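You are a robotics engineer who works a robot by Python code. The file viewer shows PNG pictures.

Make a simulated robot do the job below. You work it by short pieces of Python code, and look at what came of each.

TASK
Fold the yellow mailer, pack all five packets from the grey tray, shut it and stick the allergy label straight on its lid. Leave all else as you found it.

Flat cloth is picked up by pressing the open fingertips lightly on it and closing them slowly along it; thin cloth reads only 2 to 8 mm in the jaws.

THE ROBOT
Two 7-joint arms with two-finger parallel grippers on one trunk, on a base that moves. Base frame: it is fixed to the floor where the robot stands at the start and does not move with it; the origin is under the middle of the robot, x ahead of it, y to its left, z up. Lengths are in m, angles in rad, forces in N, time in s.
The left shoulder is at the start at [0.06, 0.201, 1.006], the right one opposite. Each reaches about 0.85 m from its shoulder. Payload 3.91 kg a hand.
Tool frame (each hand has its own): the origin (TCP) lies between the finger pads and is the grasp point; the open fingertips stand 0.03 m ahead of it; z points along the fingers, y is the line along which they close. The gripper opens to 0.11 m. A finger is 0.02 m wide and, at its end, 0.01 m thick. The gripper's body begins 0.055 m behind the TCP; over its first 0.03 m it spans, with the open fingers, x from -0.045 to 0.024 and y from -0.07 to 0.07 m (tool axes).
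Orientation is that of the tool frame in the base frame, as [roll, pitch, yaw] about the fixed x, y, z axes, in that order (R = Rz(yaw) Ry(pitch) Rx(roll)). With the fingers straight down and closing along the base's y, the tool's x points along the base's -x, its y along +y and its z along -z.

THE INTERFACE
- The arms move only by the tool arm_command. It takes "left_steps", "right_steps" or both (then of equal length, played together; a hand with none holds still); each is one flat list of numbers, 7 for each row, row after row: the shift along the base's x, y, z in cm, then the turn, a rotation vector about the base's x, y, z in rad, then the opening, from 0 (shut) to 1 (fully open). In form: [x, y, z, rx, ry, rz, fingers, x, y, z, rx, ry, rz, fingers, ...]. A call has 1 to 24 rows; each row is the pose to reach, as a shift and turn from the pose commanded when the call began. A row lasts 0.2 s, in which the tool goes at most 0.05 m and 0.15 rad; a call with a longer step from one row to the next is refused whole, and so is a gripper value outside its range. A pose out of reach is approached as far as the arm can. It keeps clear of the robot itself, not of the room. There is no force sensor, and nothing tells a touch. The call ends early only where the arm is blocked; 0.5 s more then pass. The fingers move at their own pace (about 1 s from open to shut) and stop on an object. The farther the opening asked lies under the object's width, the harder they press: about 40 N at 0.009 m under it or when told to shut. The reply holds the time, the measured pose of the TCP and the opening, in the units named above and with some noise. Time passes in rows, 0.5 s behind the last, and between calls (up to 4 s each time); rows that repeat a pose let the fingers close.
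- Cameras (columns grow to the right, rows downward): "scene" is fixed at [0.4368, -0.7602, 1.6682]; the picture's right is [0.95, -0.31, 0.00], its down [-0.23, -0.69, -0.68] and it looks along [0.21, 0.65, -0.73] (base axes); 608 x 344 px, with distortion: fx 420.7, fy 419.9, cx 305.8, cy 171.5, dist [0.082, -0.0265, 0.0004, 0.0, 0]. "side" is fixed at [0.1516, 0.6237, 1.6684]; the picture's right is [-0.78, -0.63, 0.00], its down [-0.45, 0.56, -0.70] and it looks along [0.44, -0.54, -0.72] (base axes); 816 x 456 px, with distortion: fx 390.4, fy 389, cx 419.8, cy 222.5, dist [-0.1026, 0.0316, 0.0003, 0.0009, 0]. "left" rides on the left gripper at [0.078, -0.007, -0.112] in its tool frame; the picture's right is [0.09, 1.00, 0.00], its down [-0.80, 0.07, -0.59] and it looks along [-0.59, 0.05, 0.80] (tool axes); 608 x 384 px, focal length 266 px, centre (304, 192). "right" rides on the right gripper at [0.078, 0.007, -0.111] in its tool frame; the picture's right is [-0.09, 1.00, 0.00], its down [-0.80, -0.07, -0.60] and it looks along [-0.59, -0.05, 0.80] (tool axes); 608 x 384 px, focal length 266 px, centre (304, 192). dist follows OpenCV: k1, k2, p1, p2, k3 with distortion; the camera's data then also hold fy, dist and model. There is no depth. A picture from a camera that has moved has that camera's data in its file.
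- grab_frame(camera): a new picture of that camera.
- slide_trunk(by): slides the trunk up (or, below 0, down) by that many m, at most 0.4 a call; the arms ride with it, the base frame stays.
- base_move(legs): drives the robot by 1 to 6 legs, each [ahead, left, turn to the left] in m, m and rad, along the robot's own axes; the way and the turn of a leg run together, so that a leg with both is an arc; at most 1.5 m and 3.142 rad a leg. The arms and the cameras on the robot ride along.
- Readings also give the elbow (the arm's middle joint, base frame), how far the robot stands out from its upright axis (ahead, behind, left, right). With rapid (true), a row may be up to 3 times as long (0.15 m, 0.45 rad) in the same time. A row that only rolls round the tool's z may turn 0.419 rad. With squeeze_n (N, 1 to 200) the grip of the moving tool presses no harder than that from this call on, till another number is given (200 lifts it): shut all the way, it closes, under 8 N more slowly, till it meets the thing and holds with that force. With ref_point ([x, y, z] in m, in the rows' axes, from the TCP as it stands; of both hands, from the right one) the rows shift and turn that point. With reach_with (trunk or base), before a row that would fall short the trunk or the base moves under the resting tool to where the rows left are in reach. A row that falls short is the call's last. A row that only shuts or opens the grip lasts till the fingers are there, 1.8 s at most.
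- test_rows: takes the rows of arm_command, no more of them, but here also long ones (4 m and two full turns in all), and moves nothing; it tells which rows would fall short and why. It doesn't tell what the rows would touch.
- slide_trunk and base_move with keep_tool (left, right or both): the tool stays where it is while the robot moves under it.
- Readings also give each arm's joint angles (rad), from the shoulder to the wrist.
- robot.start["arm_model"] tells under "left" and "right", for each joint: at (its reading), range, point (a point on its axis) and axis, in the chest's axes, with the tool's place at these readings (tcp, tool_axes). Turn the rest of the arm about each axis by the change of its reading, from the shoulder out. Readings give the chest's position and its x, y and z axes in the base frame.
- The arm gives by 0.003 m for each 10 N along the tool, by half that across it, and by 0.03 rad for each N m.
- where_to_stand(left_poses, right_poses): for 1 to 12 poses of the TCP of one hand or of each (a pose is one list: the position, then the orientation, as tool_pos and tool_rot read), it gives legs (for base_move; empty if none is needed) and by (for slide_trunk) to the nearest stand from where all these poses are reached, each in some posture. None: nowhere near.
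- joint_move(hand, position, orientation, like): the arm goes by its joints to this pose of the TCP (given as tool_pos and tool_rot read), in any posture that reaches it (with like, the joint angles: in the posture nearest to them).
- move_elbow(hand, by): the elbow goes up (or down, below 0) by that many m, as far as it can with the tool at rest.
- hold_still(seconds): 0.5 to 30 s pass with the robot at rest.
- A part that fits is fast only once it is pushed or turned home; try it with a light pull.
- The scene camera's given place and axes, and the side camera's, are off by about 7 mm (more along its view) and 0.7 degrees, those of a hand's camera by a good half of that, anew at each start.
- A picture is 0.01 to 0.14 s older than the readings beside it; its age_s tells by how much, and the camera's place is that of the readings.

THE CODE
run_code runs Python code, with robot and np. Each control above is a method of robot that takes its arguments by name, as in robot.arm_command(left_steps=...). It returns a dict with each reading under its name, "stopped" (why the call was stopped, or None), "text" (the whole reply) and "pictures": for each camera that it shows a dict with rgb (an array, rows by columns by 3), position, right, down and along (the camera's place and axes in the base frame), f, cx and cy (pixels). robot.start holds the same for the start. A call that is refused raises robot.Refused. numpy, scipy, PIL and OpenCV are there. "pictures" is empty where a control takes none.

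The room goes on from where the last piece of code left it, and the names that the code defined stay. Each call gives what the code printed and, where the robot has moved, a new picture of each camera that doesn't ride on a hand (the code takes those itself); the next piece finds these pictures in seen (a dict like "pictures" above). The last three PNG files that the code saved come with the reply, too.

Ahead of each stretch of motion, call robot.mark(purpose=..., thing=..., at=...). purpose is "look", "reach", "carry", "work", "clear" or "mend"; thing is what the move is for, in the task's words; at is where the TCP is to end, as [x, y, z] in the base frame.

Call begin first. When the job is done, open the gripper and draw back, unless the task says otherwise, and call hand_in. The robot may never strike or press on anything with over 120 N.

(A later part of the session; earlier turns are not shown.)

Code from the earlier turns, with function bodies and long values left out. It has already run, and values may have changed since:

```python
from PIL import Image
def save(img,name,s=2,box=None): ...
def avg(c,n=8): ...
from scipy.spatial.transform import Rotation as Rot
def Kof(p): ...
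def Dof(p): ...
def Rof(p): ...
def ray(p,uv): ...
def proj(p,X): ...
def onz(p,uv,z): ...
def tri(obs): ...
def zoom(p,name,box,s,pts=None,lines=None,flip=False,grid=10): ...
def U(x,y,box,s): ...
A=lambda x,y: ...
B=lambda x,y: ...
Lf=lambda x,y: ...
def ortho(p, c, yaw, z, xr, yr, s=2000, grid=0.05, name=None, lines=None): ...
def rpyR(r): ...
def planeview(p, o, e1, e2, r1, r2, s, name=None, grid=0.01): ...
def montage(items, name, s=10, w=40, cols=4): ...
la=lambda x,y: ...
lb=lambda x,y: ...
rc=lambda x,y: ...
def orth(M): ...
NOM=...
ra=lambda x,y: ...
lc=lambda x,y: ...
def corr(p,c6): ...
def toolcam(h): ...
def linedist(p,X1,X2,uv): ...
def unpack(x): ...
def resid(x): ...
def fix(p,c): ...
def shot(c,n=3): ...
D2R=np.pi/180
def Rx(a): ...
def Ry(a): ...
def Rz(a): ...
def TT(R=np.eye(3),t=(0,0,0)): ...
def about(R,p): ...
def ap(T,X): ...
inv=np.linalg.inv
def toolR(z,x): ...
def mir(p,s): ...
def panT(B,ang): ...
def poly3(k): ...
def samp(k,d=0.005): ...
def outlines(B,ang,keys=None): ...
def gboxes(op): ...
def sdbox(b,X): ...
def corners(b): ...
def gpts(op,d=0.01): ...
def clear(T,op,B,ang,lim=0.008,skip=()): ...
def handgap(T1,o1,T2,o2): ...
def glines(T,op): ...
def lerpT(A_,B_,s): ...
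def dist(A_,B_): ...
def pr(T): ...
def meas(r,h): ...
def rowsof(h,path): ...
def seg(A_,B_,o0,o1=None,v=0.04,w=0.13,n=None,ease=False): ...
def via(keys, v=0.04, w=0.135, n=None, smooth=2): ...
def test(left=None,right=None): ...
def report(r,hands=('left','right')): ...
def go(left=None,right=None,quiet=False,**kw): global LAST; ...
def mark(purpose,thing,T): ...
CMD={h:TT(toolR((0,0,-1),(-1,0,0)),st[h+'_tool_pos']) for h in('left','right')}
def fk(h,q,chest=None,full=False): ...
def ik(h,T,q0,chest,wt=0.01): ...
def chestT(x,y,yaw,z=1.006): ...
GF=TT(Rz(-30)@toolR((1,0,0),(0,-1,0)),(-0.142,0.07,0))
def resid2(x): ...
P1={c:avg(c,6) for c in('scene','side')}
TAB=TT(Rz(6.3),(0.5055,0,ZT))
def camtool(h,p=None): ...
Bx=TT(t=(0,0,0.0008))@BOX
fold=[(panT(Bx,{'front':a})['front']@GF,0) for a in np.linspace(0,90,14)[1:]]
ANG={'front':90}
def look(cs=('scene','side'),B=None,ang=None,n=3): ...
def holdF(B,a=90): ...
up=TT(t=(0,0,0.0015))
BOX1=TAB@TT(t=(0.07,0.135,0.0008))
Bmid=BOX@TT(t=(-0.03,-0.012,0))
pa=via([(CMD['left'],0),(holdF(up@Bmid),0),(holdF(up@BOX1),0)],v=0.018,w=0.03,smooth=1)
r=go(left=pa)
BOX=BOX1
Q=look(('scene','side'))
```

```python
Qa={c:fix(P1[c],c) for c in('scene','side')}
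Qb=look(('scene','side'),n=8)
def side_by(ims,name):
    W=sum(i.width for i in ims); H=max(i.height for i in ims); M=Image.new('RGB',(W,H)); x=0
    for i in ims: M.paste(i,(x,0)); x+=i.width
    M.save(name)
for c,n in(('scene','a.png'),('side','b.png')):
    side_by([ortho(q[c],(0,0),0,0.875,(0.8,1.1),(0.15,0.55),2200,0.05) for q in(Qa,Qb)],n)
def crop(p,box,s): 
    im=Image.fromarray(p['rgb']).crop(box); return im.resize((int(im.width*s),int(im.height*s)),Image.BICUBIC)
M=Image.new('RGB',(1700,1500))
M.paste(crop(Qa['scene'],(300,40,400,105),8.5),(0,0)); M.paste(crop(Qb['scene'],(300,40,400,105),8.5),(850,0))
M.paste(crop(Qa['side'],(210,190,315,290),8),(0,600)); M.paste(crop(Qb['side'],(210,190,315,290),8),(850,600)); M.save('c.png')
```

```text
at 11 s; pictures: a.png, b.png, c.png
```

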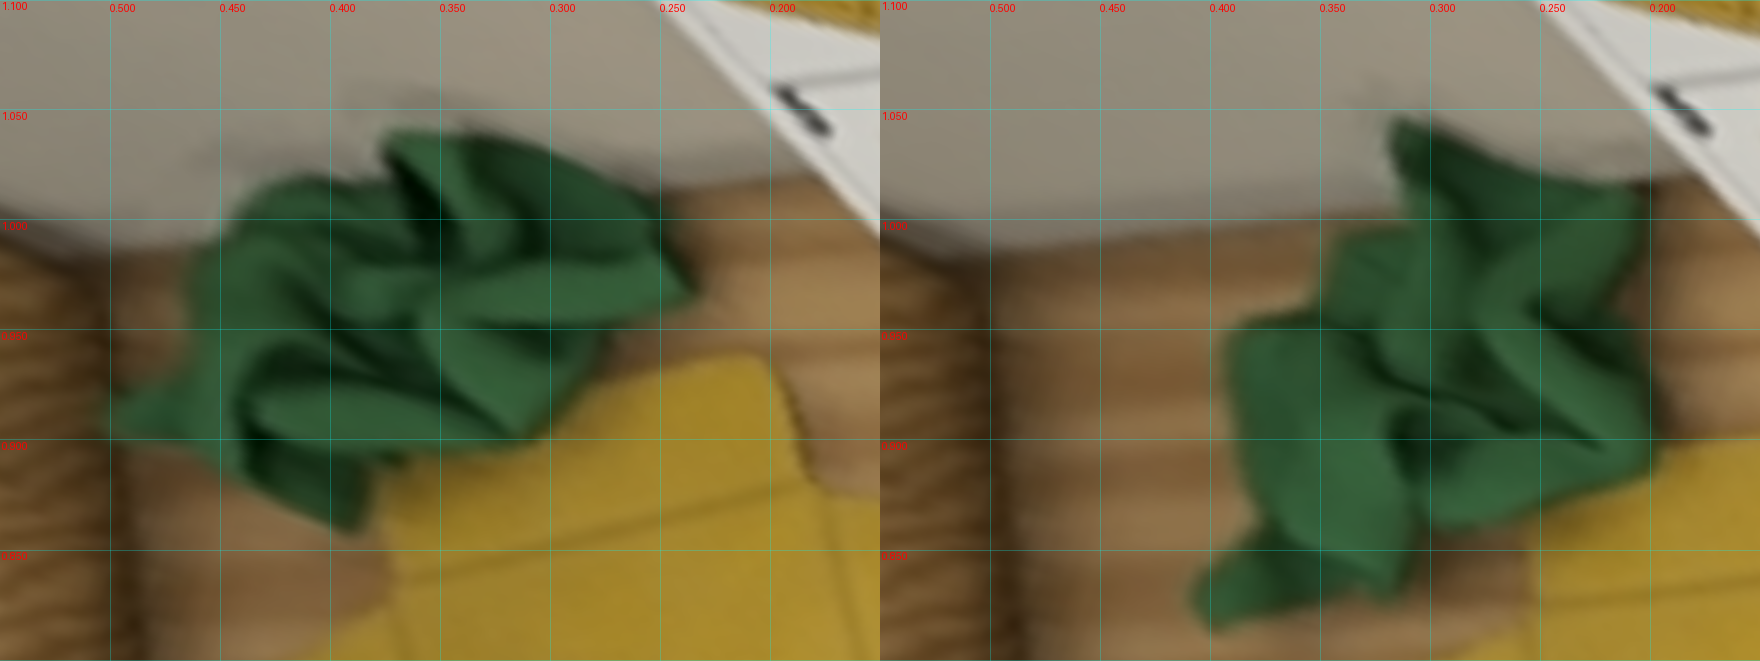

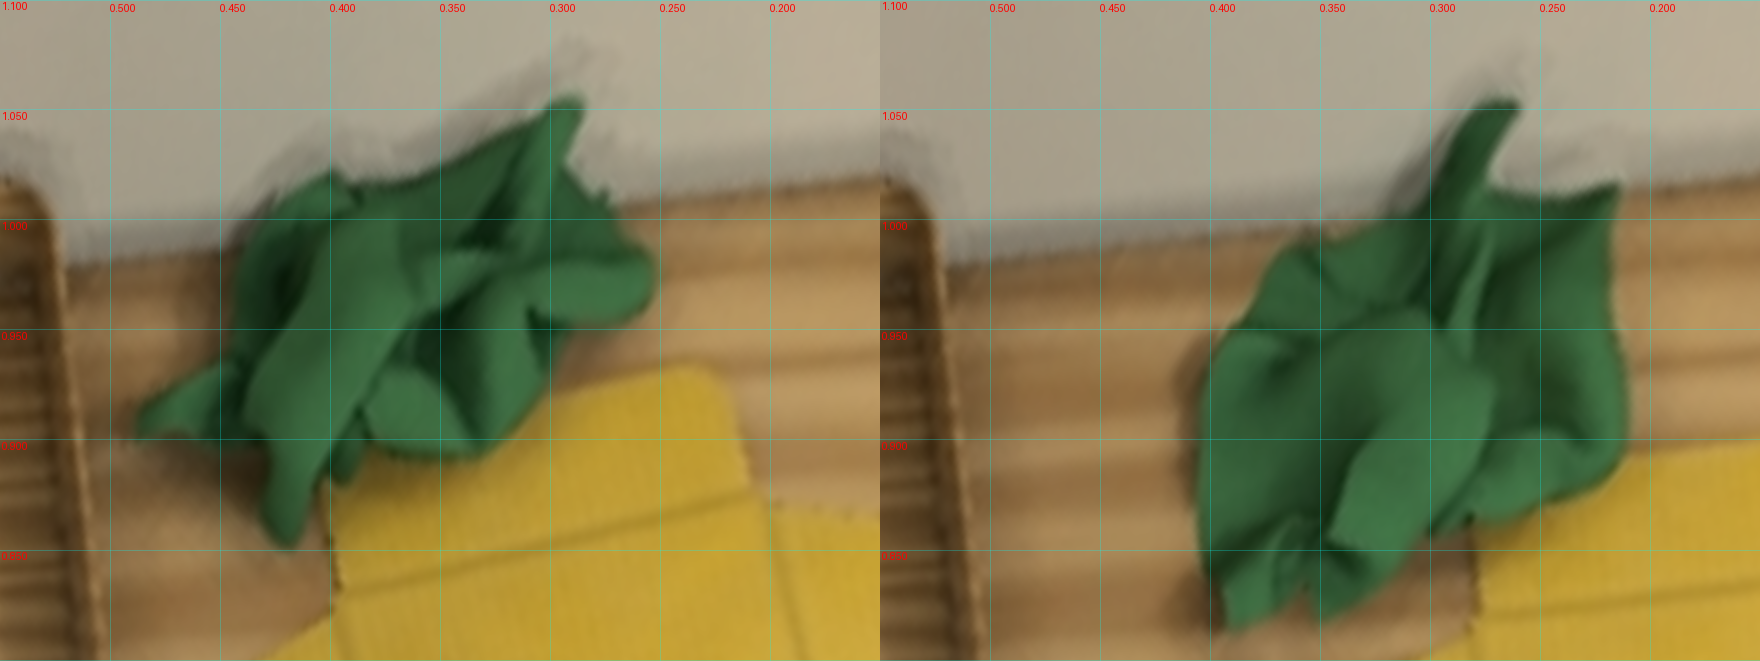

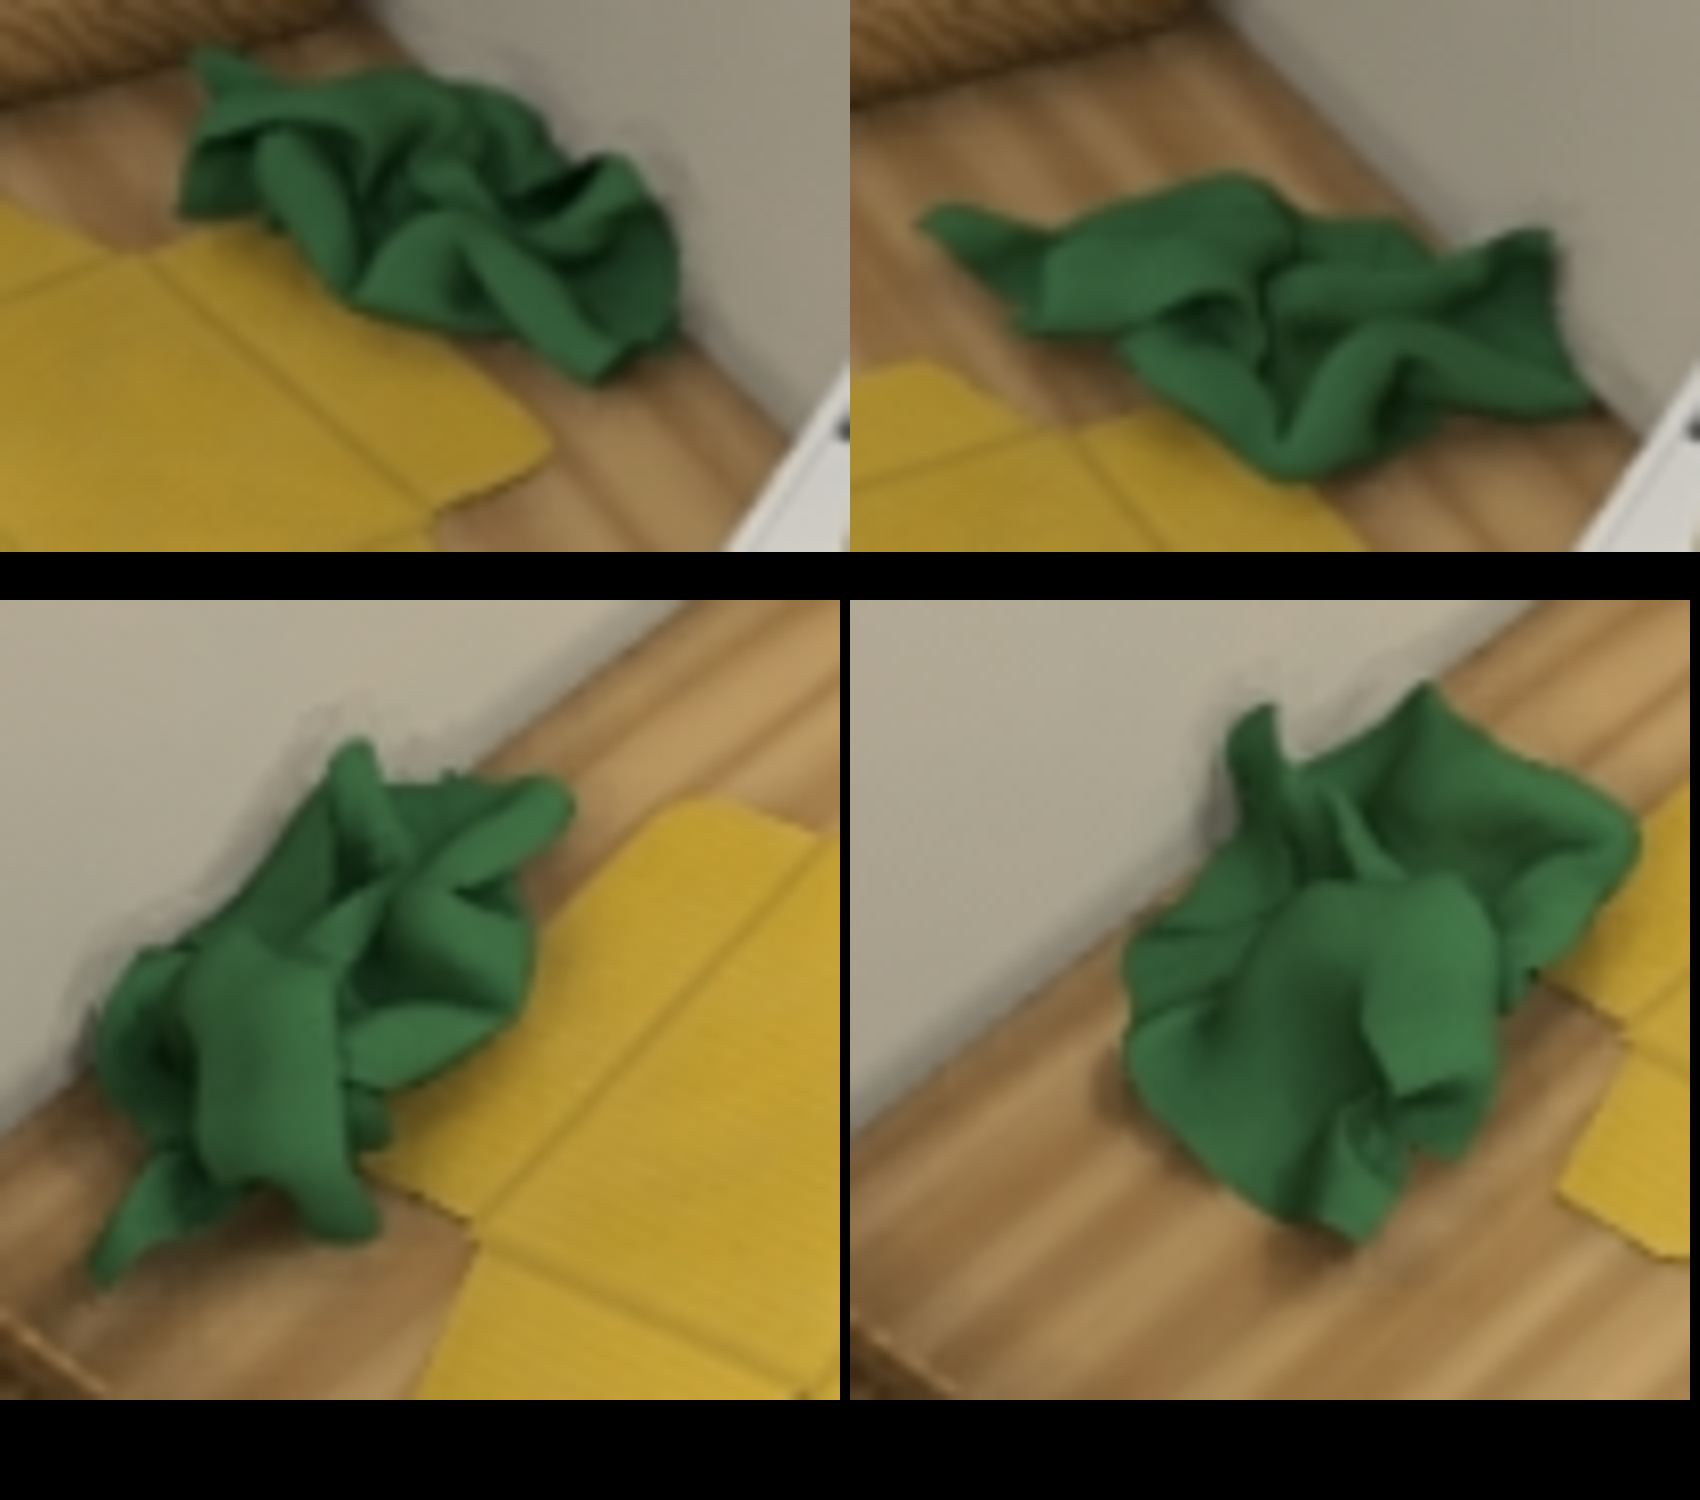

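```python
pl=shot('left'); pr_=shot('right')
ims=[]
for z in (0.2,0.3):
    ims.append(ortho(pl,(0,0),0,z,(-0.3,0.7),(-0.4,0.4),700,0.1))
    ims.append(ortho(Qb['scene'],(0,0),0,z,(-0.3,0.7),(-0.4,0.4),700,0.1))
side_by(ims[:2],'a.png'); side_by(ims[2:],'b.png')
zoom(pl,'c.png',(0,0,608,384),2.5,lines=outlines(BOX,ANG))
```

```text
at 11 s; pictures: a.png, b.png, c.png
```

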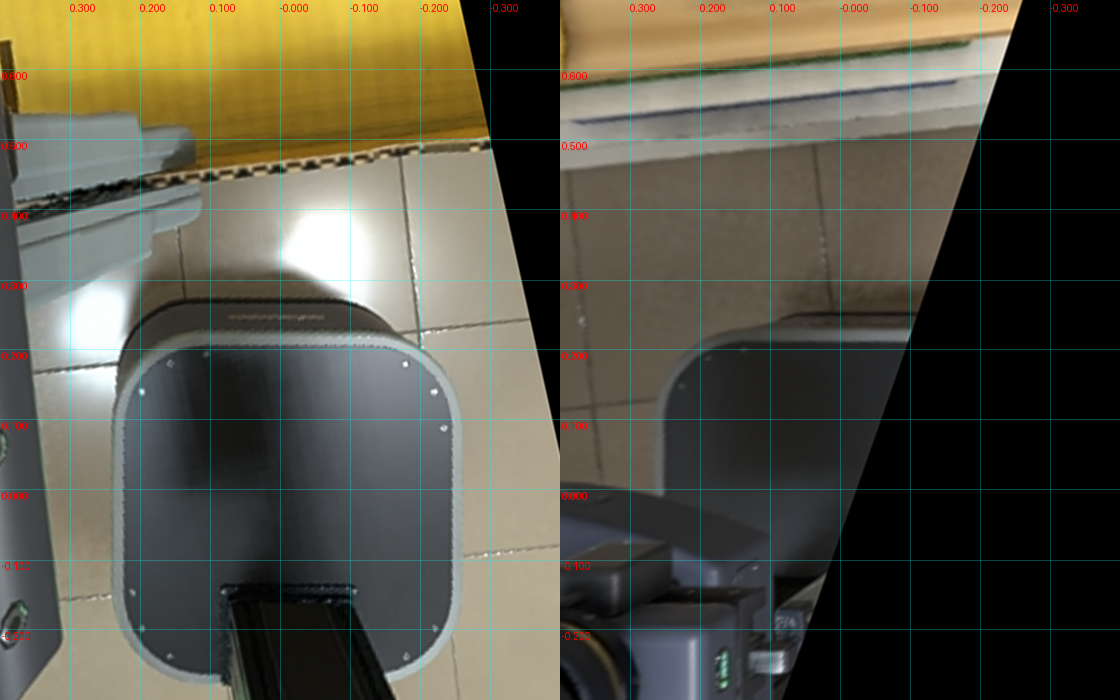

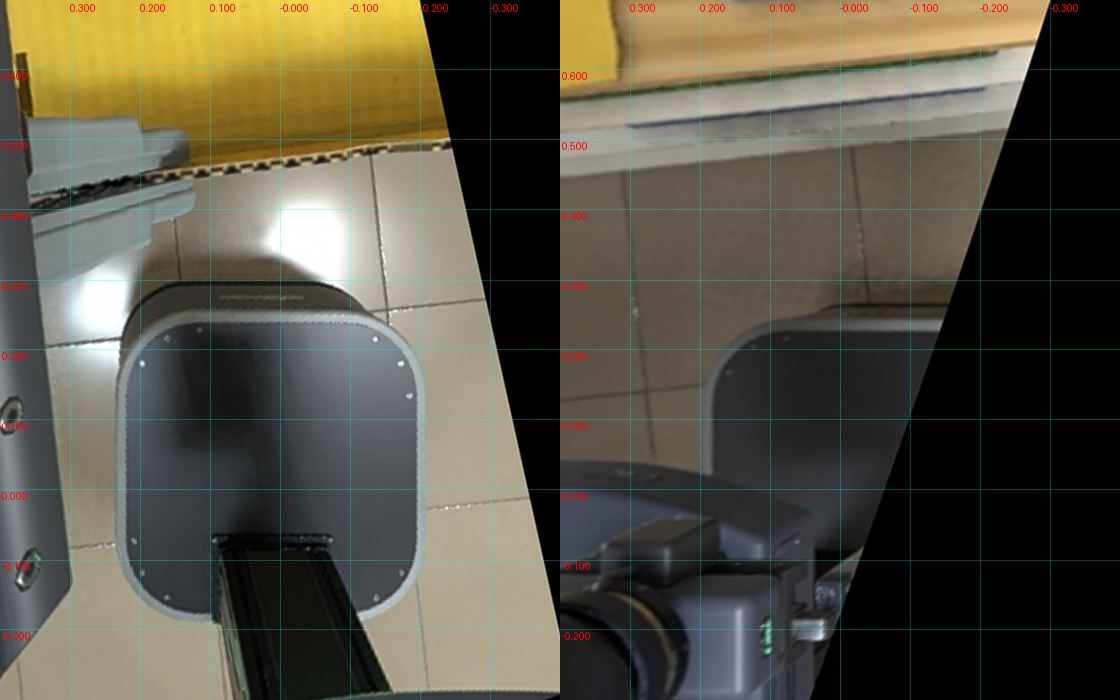

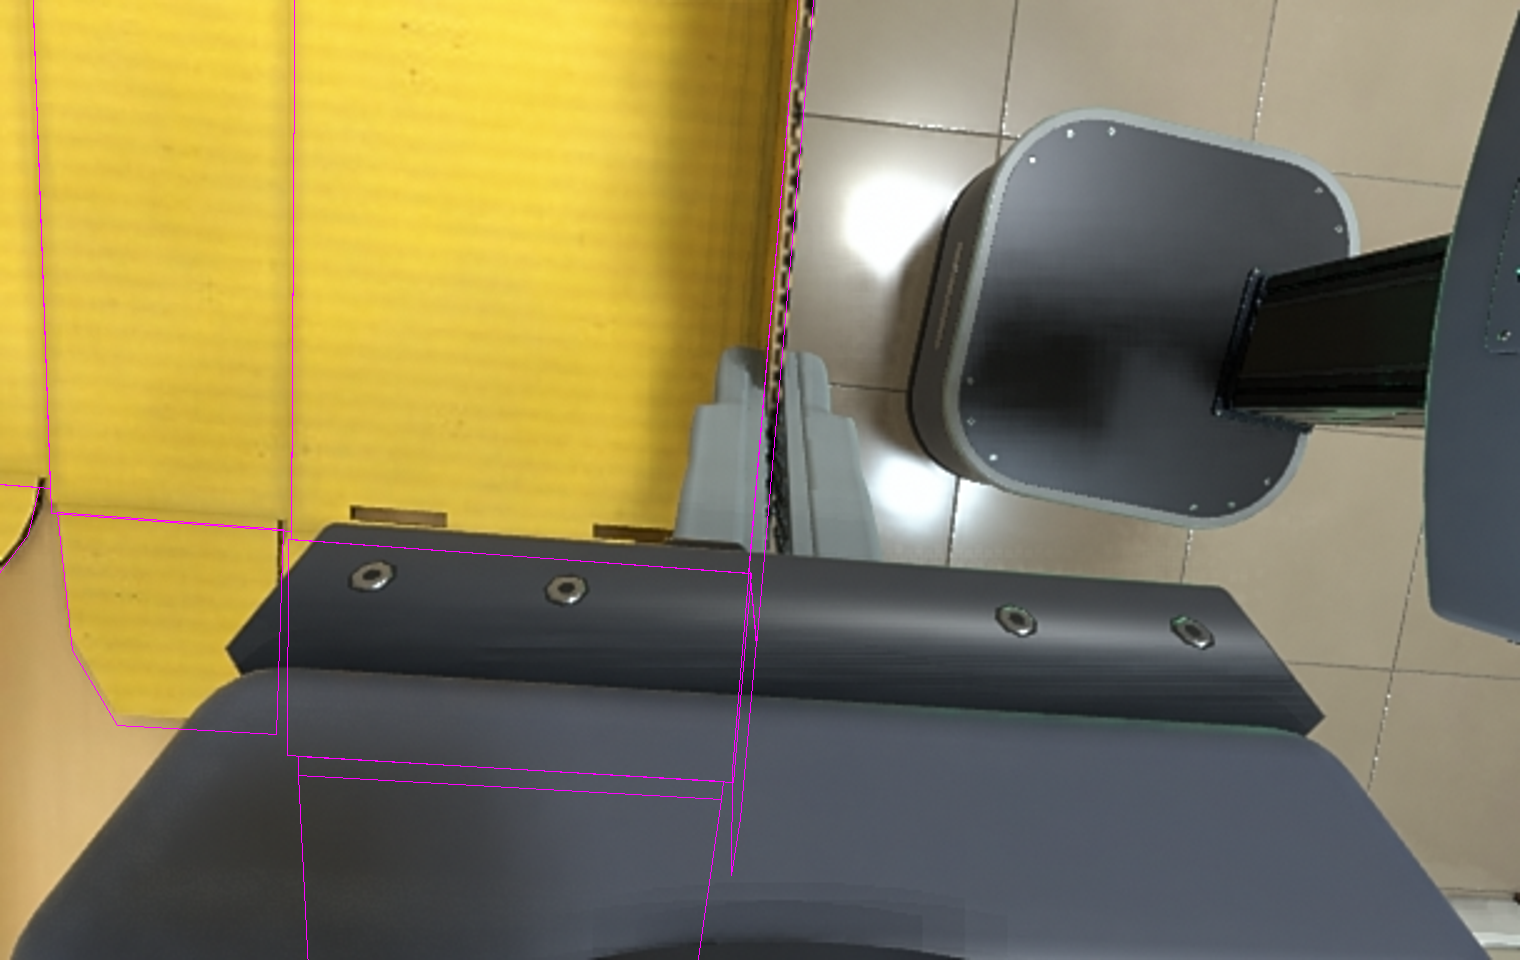

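```python
def wingG(psi,u=0.215,v=-0.128):
    c,s=np.cos(psi*D2R),np.sin(psi*D2R); return TT(toolR((s,c,0),(c,-s,0)),(u,v,0))
def rolled(B,rho,vp=0.185,s=1): return B@about(Rx(-rho*s),(0,vp*s,0))
def tiltT(B,tip,tau,s):
    # closed/open hand, tilted outward by tau on side s, camera toward robot; tip = point 0.03 ahead of TCP
    z=np.array([0,-s*np.sin(tau*D2R),-np.cos(tau*D2R)]); return B@TT(toolR(z,(-1,0,0)),np.array(tip)-0.03*z)
ch=chestT(0.154,-0.049,6.3)
Br=rolled(BOX,12)
seqR=[Br@wingG(15)@TT(t=(0,0,-0.07)),Br@wingG(15),panT(BOX,{'back':30})['lid']@wingG(10),panT(BOX,{'back':60})['lid']@wingG(0),panT(BOX,{'back':90})['lid']@wingG(-10,0.2),panT(BOX,{'back':115,'lid':-35})['lid']@wingG(-10,0.2),
  tiltT(BOX,(0.09,-0.16,0.035),45,-1),tiltT(BOX,(0.025,-0.09,0.035),45,-1),tiltT(BOX,(-0.09,-0.16,0.035),45,-1),tiltT(BOX,(0,-0.28,0.01),45,-1),tiltT(BOX,(0,-0.12,0.12),45,-1),tiltT(BOX,(0,-0.11,0.025),0,-1)]
q=np.array(LAST['right_joint angles']); T0=ch@CMD['right']@TT()
T0=TT(Rz(6.3),(0.154,-0.049,0))@CMD['right']
for T in seqR:
    for Ti,_ in seg(T0,T,0,v=0.08,w=0.3): q,e=ik('right',Ti,q,ch)
    T0=T; E,pp=fk('right',q,ch,True); print(q.round(2),round(e,4),'elbow',pp[3].round(2))
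q=np.array(LAST['left_joint angles'])
for T in [holdF(BOX),holdF(Br),holdF(BOX,120)]:
    q,e=ik('left',T,q,ch); print('L',q.round(2),round(e,4))
```

```text
[ 0.69  1.4   1.29  1.33 -0.33  0.69 -2.99] 0.0002 elbow [ 0.51 -0.43  0.99]
[ 0.53  1.47  1.25  1.24 -0.35  0.61 -2.98] 0.0 elbow [ 0.54 -0.38  0.98]
[ 0.56  2.05  2.05  1.33 -1.29  1.   -2.99] 0.1694 elbow [ 0.5  -0.31  0.81]
[ 0.55  2.05  2.17  1.64 -1.57  1.14 -2.99] 0.3631 elbow [ 0.5  -0.31  0.81]
[ 0.5   0.94  0.82  1.67 -2.52 -0.76 -1.99] 0.0005 elbow [ 0.49 -0.41  1.15]
[ 0.5   0.92  0.79  1.72 -2.48 -0.78 -1.88] 0.0 elbow [ 0.49 -0.41  1.15]
[ 0.01  0.72  0.22  1.55 -2.85 -0.84 -2.99] 0.2112 elbow [ 0.47 -0.31  1.24]
[-0.05  0.68  0.34  1.79 -2.85 -0.59 -2.99] 0.1018 elbow [ 0.46 -0.3   1.26]
[ 0.27  0.39  0.6   2.25 -2.85 -0.46 -2.99] 0.1664 elbow [ 0.37 -0.37  1.29]
[ 0.24  0.46  0.23  1.91 -2.85 -0.8  -2.99] 0.4521 elbow [ 0.39 -0.36  1.28]
[ 0.09  0.46  0.48  1.83 -2.85 -0.77 -2.99] 0.0174 elbow [ 0.4  -0.34  1.29]
[-1.1   0.89 -0.73  1.61 -2.85 -1.01 -2.79] 0.0001 elbow [ 0.34 -0.08  1.29]
L [-0.2   0.21 -0.5   2.07  0.32  0.97  1.08] 0.0001
L [-0.06  0.22 -0.52  2.    0.49  1.18  0.87] 0.0001
L [-0.19  0.61 -0.55  1.66  0.35  1.48  1.31] 0.0001
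at 11 s; pictures: none, as the robot has not moved
```

```python
def wingG(psi,u=0.228,v=-0.136):
    c,s=np.cos(psi*D2R),np.sin(psi*D2R); return TT(toolR((s,c,0),(-c,s,0)),(u,v,0))
seqR=[Br@wingG(10)@TT(t=(0,0,-0.07)),Br@wingG(10),panT(BOX,{'back':30})['lid']@wingG(8),panT(BOX,{'back':60})['lid']@wingG(4),panT(BOX,{'back':90})['lid']@wingG(0),panT(BOX,{'back':115,'lid':-35})['lid']@wingG(0),
  tiltT(BOX,(0.09,-0.16,0.035),45,-1),tiltT(BOX,(0.025,-0.09,0.035),45,-1),tiltT(BOX,(-0.09,-0.16,0.035),45,-1),tiltT(BOX,(0,-0.28,0.01),45,-1),tiltT(BOX,(0,-0.12,0.12),45,-1),tiltT(BOX,(0,-0.11,0.025),0,-1)]
q=np.array(LAST['right_joint angles'])
T0=TT(Rz(6.3),(0.154,-0.049,0))@CMD['right']
for T in seqR:
    for Ti,_ in seg(T0,T,0,v=0.08,w=0.3): q,e=ik('right',Ti,q,ch)
    T0=T; E,pp=fk('right',q,ch,True); print(q.round(2),round(e,4),'elbow',pp[3].round(2))
print(clear(seqR[1],0.04,Br,{'front':90},0.025))
for a,T in (({'back':30},seqR[2]),({'back':60},seqR[3]),({'back':90},seqR[4]),({'back':115,'lid':-35},seqR[5])):
    a=dict(a,front=90); print(clear(T,0.003,BOX,a,0.025,skip=('wingR','lid')), clear(holdF(BOX),0.003,BOX,a,0.03,skip=('front','earFL')))
```

```text
[ 0.37  1.11  0.55  1.13  0.66  0.98 -0.41] 0.0 elbow [ 0.53 -0.36  1.11]
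[ 0.25  1.2   0.55  1.07  0.67  0.88 -0.4 ] 0.0 elbow [ 0.55 -0.32  1.09]
[ 0.41  1.34  0.79  1.1   0.66  0.97 -1.02] 0.0 elbow [ 0.55 -0.36  1.03]
[ 0.51  1.21  0.95  1.34  0.55  0.9  -1.44] 0.0 elbow [ 0.53 -0.4   1.06]
[ 0.67  1.13  1.12  1.67  0.41  0.72 -1.86] 0.0001 elbow [ 0.5  -0.44  1.08]
[ 0.69  1.11  1.09  1.73  0.47  0.7  -1.76] 0.0 elbow [ 0.49 -0.45  1.08]
[ 0.08  0.74  0.23  1.57  0.38  0.84 -0.16] 0.0001 elbow [ 0.47 -0.32  1.24]
[-0.05  0.69  0.29  1.8   0.43  0.6  -0.09] 0.0 elbow [ 0.46 -0.3   1.25]
[ 0.21  0.4   0.4   2.25  0.58  0.53 -0.35] 0.0001 elbow [ 0.38 -0.36  1.29]
[ 0.42  0.53  0.24  1.89  0.4   0.87 -0.48] 0.0 elbow [ 0.41 -0.39  1.26]
[-0.02  0.44  0.32  1.83  0.4   0.79  0.04] 0.0001 elbow [ 0.39 -0.33  1.29]
[-0.69  0.75 -0.1   1.61 -0.26  1.    0.77] 0.0001 elbow [ 0.41 -0.17  1.29]
{'tip+:lid': 20.1, 'tip-:lid': 20.1, 'tip+:wingR': 20.0, 'fin+:wingR': 20.0, 'car+:wingR': 22.8, 'tip-:wingR': 20.0, 'fin-:wingR': 20.0, 'car-:wingR': 22.8, 'body:wingR': 24.0}
{'table': -13.9} {}
{'table': 19.6} {}
{} {}
{} {}
at 11 s; pictures: none, as the robot has not moved
```

```python
def resync(r,hands=('left','right')):
    for h in hands:
        M=lerpT(meas(r,h),camtool(h),0.5); print(h,'shift mm',((M[:3,3]-CMD[h][:3,3])*1000).round(1),'deg',(Rot.from_matrix(M[:3,:3]@CMD[h][:3,:3].T).as_rotvec()/D2R).round(2)); CMD[h]=M
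mark('reach','lid of the yellow mailer',Br@wingG(3))
r=robot.base_move(legs=[[0.151,-0.057,0.11]],keep_tool='left'); LAST=r
print(r['text'])
Lold=CMD['left'].copy(); resync(r)
Q=look(('scene','side','left'))
zoom(Q['scene'],'a.png',(160,30,420,230),5,lines=outlines(BOX,ANG))
zoom(Q['left'],'c.png',(0,0,608,384),2,lines=outlines(BOX,ANG))
```

```text
t: 14.6
left_tool_pos: [0.4815, 0.2039, 0.934]
left_tool_rot: [-3.136, -0.517, -1.461]
left_opening: 0.0023
left_joint angles: [-0.216, 0.183, -0.508, 2.08, 0.307, 0.963, 1.1]
left_elbow: [0.2407, 0.2655, 1.3231]
right_tool_pos: [0.4311, -0.449, 1.1408]
right_tool_rot: [-3.142, -0.002, -3.031]
right_opening: 0.1101
right_joint angles: [0.698, -0.328, 0.117, 1.646, -0.253, 1.621, -0.621]
right_elbow: [0.1593, -0.2968, 1.3303]
trunk travel left (down, up): [-0.45, 0.14]
robot x, y, heading: [0.155, -0.0497, 0.11]
stands out: [0.408, 0.287, 0.378, 0.498]
chest position: [0.1548, -0.0496, 1.0068]
chest axes: [[0.9939, 0.1102, -0.0007], [-0.1102, 0.9939, 0.0005], [0.0008, -0.0004, 1.0]]
left shift mm [ 0.7 -0.3  1.1] deg [ 0.43 -0.27  0.18]
right shift mm [200.4 -22.8   0.7] deg [0.01 0.14 6.29]
at 15 s; pictures: scene, side, a.png, c.png
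```

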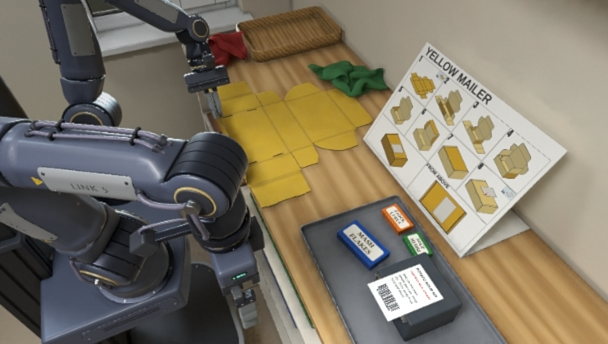

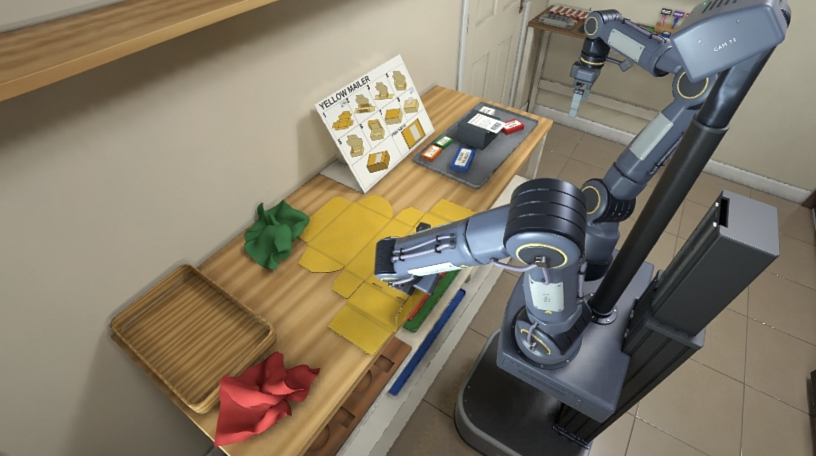

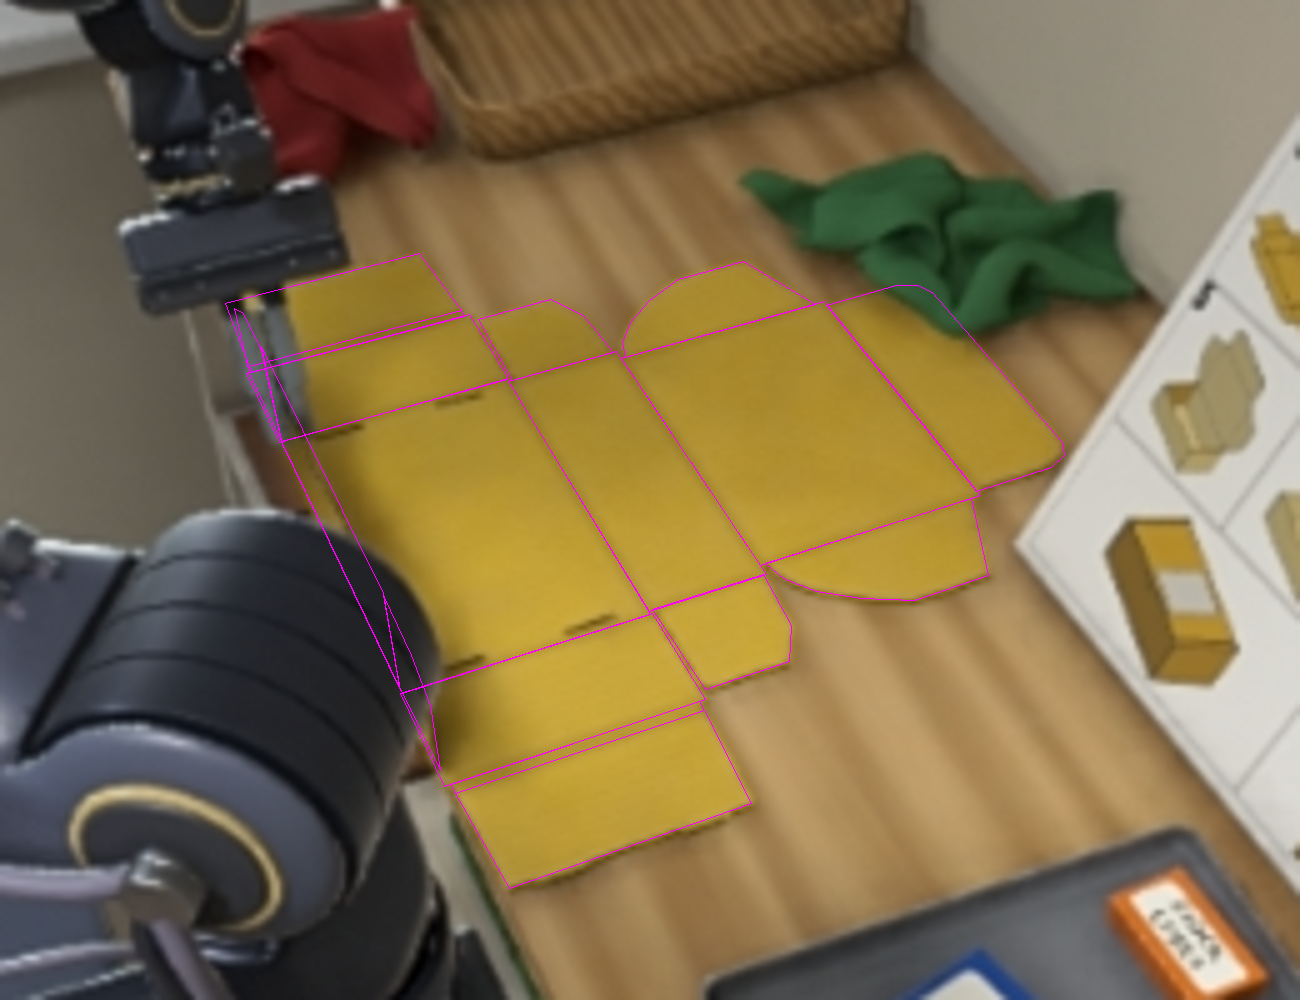

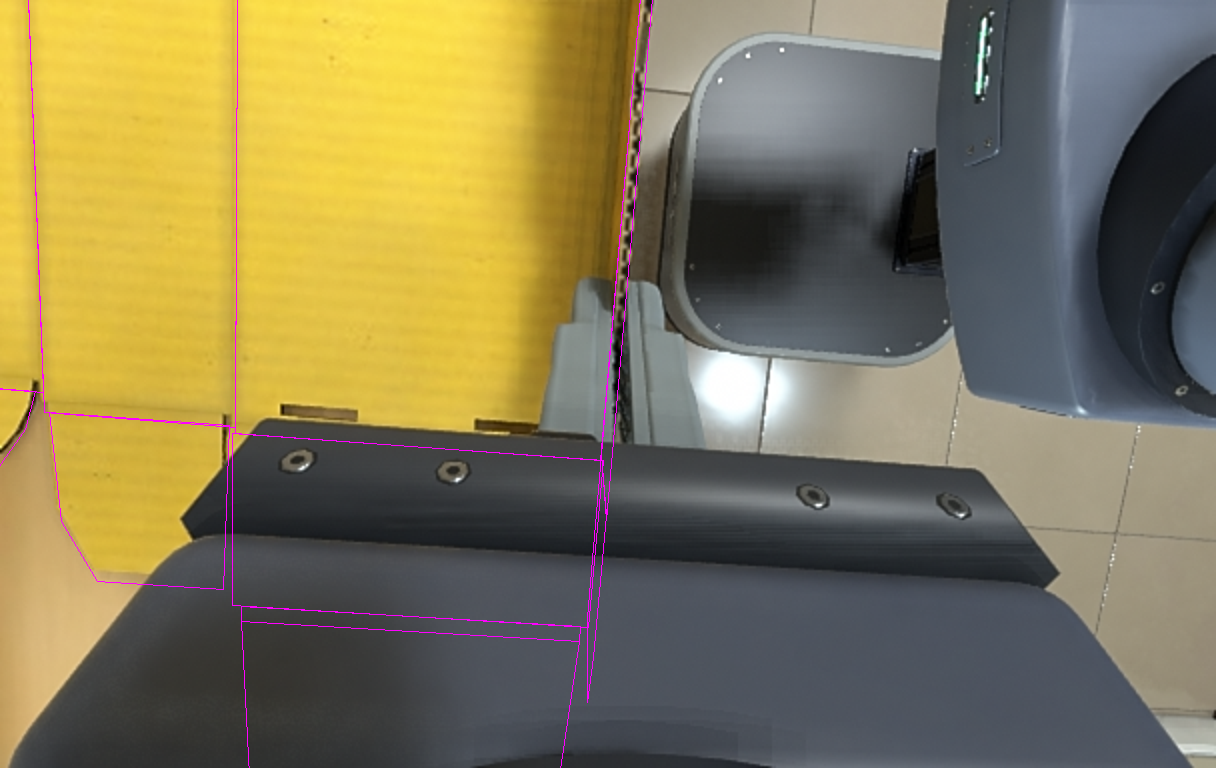

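```python
CMD['left']=Lold
zoom(Qa['side'],'a.png',(405,90,555,195),10)
zoom(Qa['scene'],'b.png',(290,185,520,344),6)
sa=lambda x,y:U(x,y,(355,35),6); sb=lambda x,y:U(x,y,(305,45),8)
for n,a,b in(('TL',sa(432,42),sb(75,480)),('TR',sa(1275,695),sb(757,72)),('BL',sa(48,625),sb(480,1187)),('BR',sa(635,1335),sb(1037,688))):
    X,e=tri([(Qa['scene'],a),(Qa['side'],b)]); print(n,X,np.round(e,4),ap(inv(TAB),X))
```

```text
TL [1.0032 0.0411 1.1228] [0.0006 0.0006] [ 0.4992 -0.0137  0.2635]
TR [ 1.0532 -0.377   1.1226] [0.0004 0.0004] [ 0.503  -0.4348  0.2633]
BL [0.854  0.023  0.8618] [0.0001 0.0001] [ 0.349  -0.0154  0.0025]
BR [ 0.9039 -0.3948  0.8612] [0.0001 0.0001] [ 0.3526 -0.4361  0.0019]
at 15 s; pictures: a.png, b.png
```

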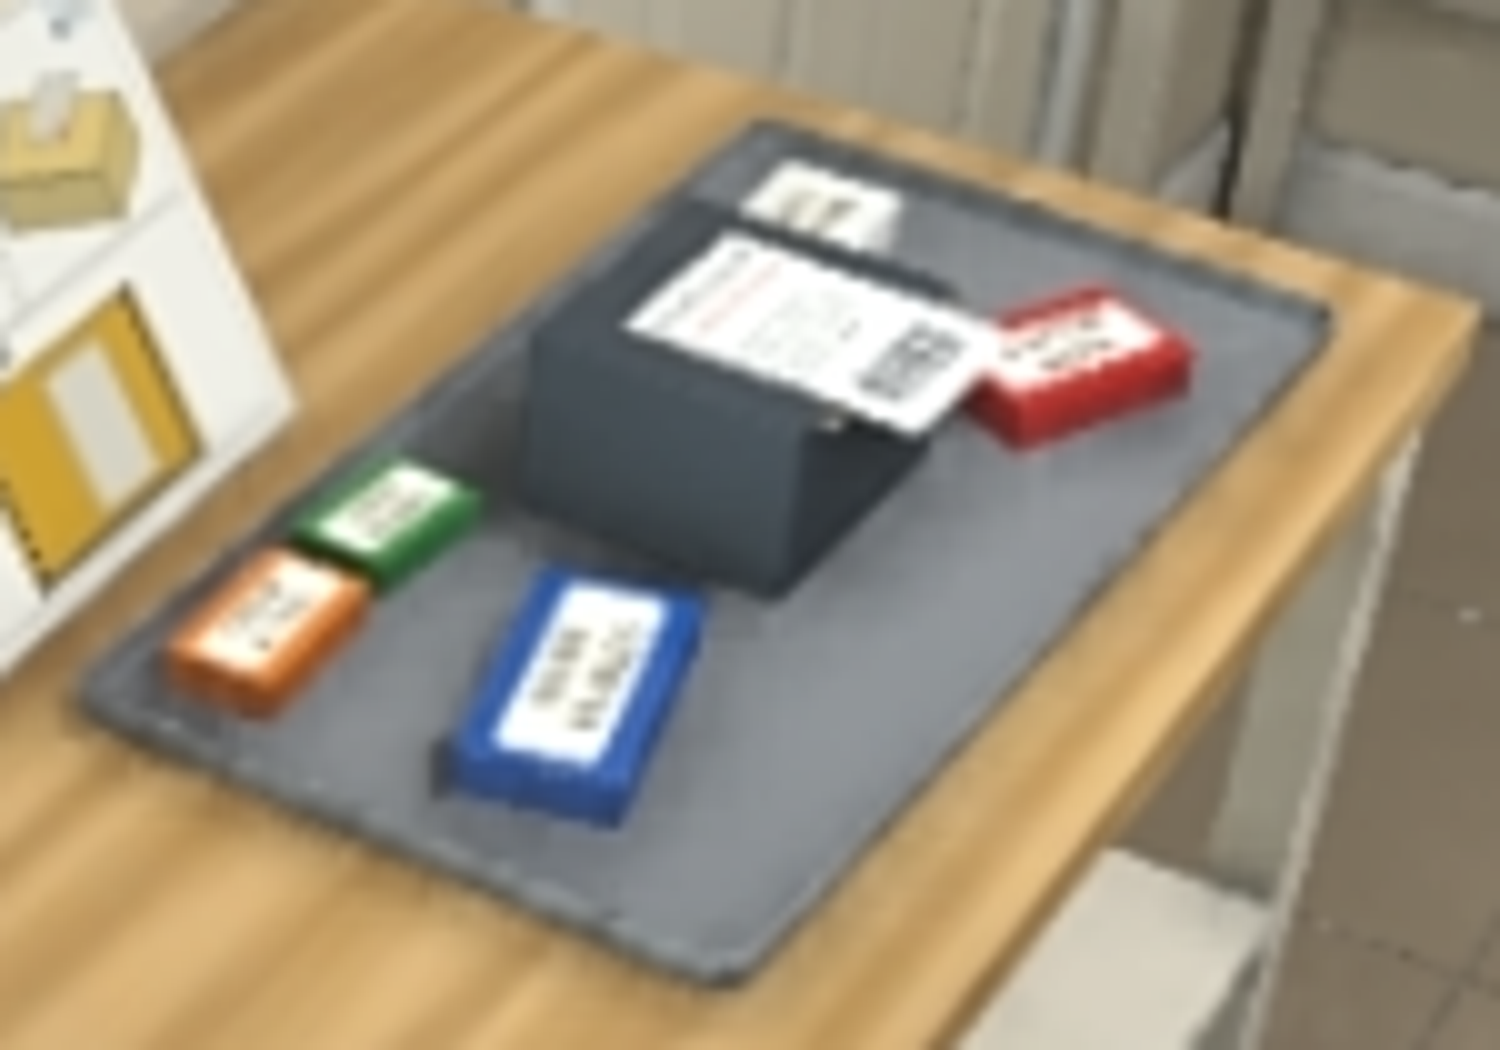

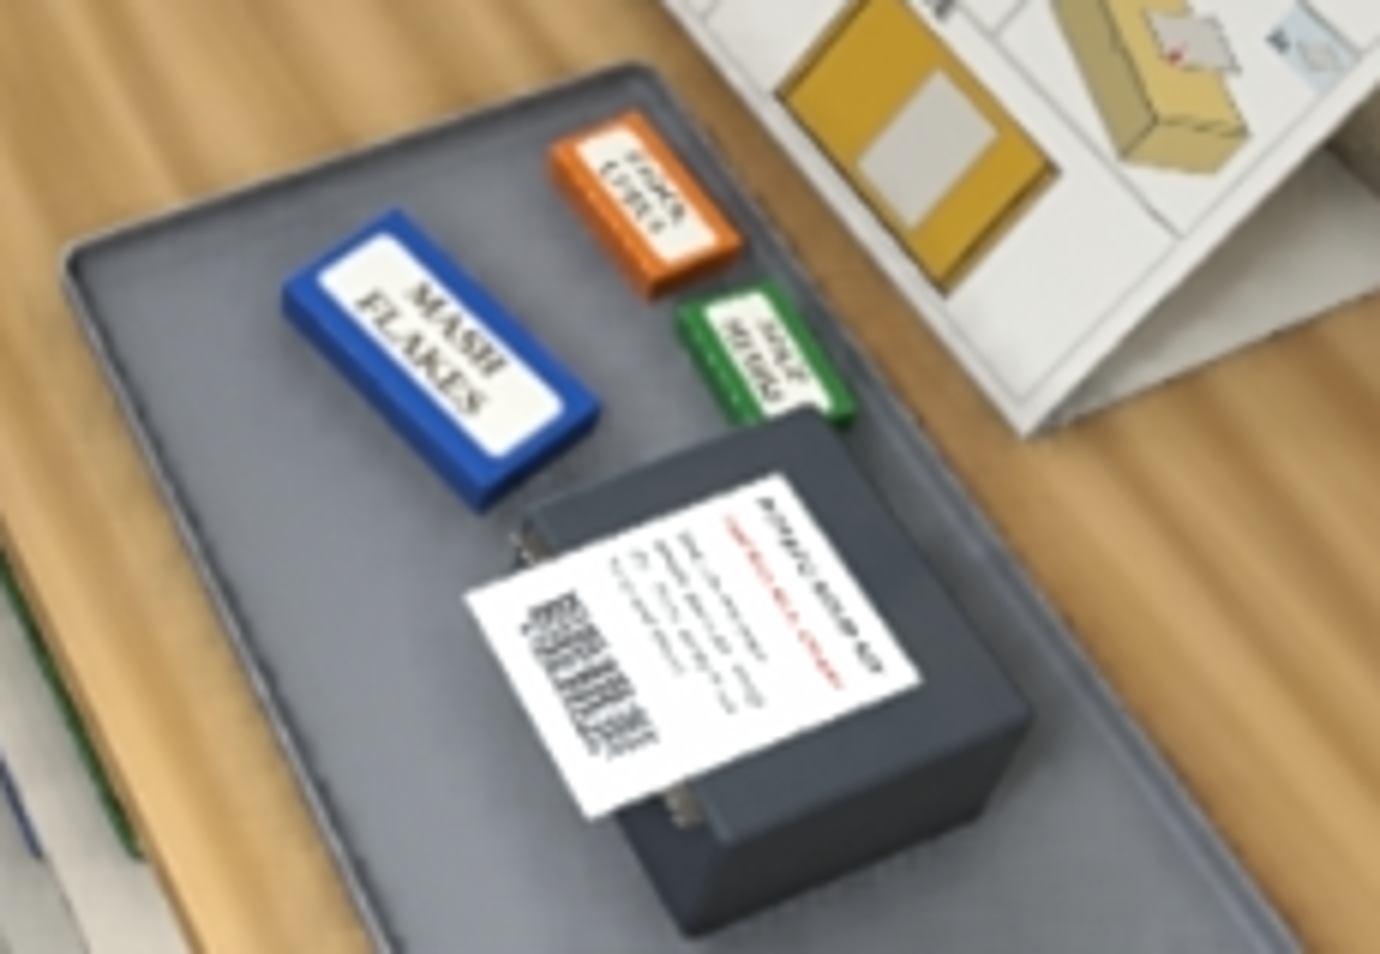

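```python
Br=rolled(up@BOX,12)
Tw=Br@wingG(3); Tpre=Tw@TT(t=(0,0,-0.068))
mid=lerpT(CMD['right'],Tpre,0.7); mid[2,3]+=0.04
pR=via([(CMD['right'],.11),(mid,.07),(Tpre,.05)])
n=len(pR)
pL=[(CMD['left'],0)]*(n-7)+[(holdF(rolled(up@BOX,a)),0) for a in np.linspace(0,12,8)[1:]]
print(n,test(left=pL,right=pR))
print([clear(T,o,Br,ANG,0.02) for T,o in pR[-4:]])
mark('reach','lid wing of the yellow mailer',Tw)
r=go(left=pL,right=pR)
Q=look(('scene','side','right'))
zoom(Q['scene'],'a.png',(160,20,420,230),5,lines=outlines(Br,ANG))
zoom(Q['side'],'b.png',(215,150,490,400),5,lines=outlines(Br,ANG))
zoom(Q['right'],'c.png',(0,0,608,384),2.5,lines=outlines(Br,ANG))
```

```text
16 every row is in reach
[{}, {}, {}, {}]
TEXT: left joints allow a turn about the tool's z of: [4.014, -2.793] | right joints allow a turn about the tool's z of: [3.491, -3.142]
left pos [0.4789 0.2209 0.956 ] err mm [-0.7  0.2  1.5] deg [ 1.02 -0.35 -0.07] open 0.0023 q [-0.08  0.19 -0.53  2.01  0.47  1.17  0.89]
right pos [ 0.8048 -0.0255  0.9412] err mm [ 0.   2.2 -1.3] deg [0.11 0.11 0.11] open 0.0502 q [ 0.32  1.18  0.54  0.94  0.57  1.17 -0.31]
t 18.3 stopped None chest [0.157, -0.0486, 1.0057]
at 18 s; pictures: scene, side, a.png, b.png, c.png
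```

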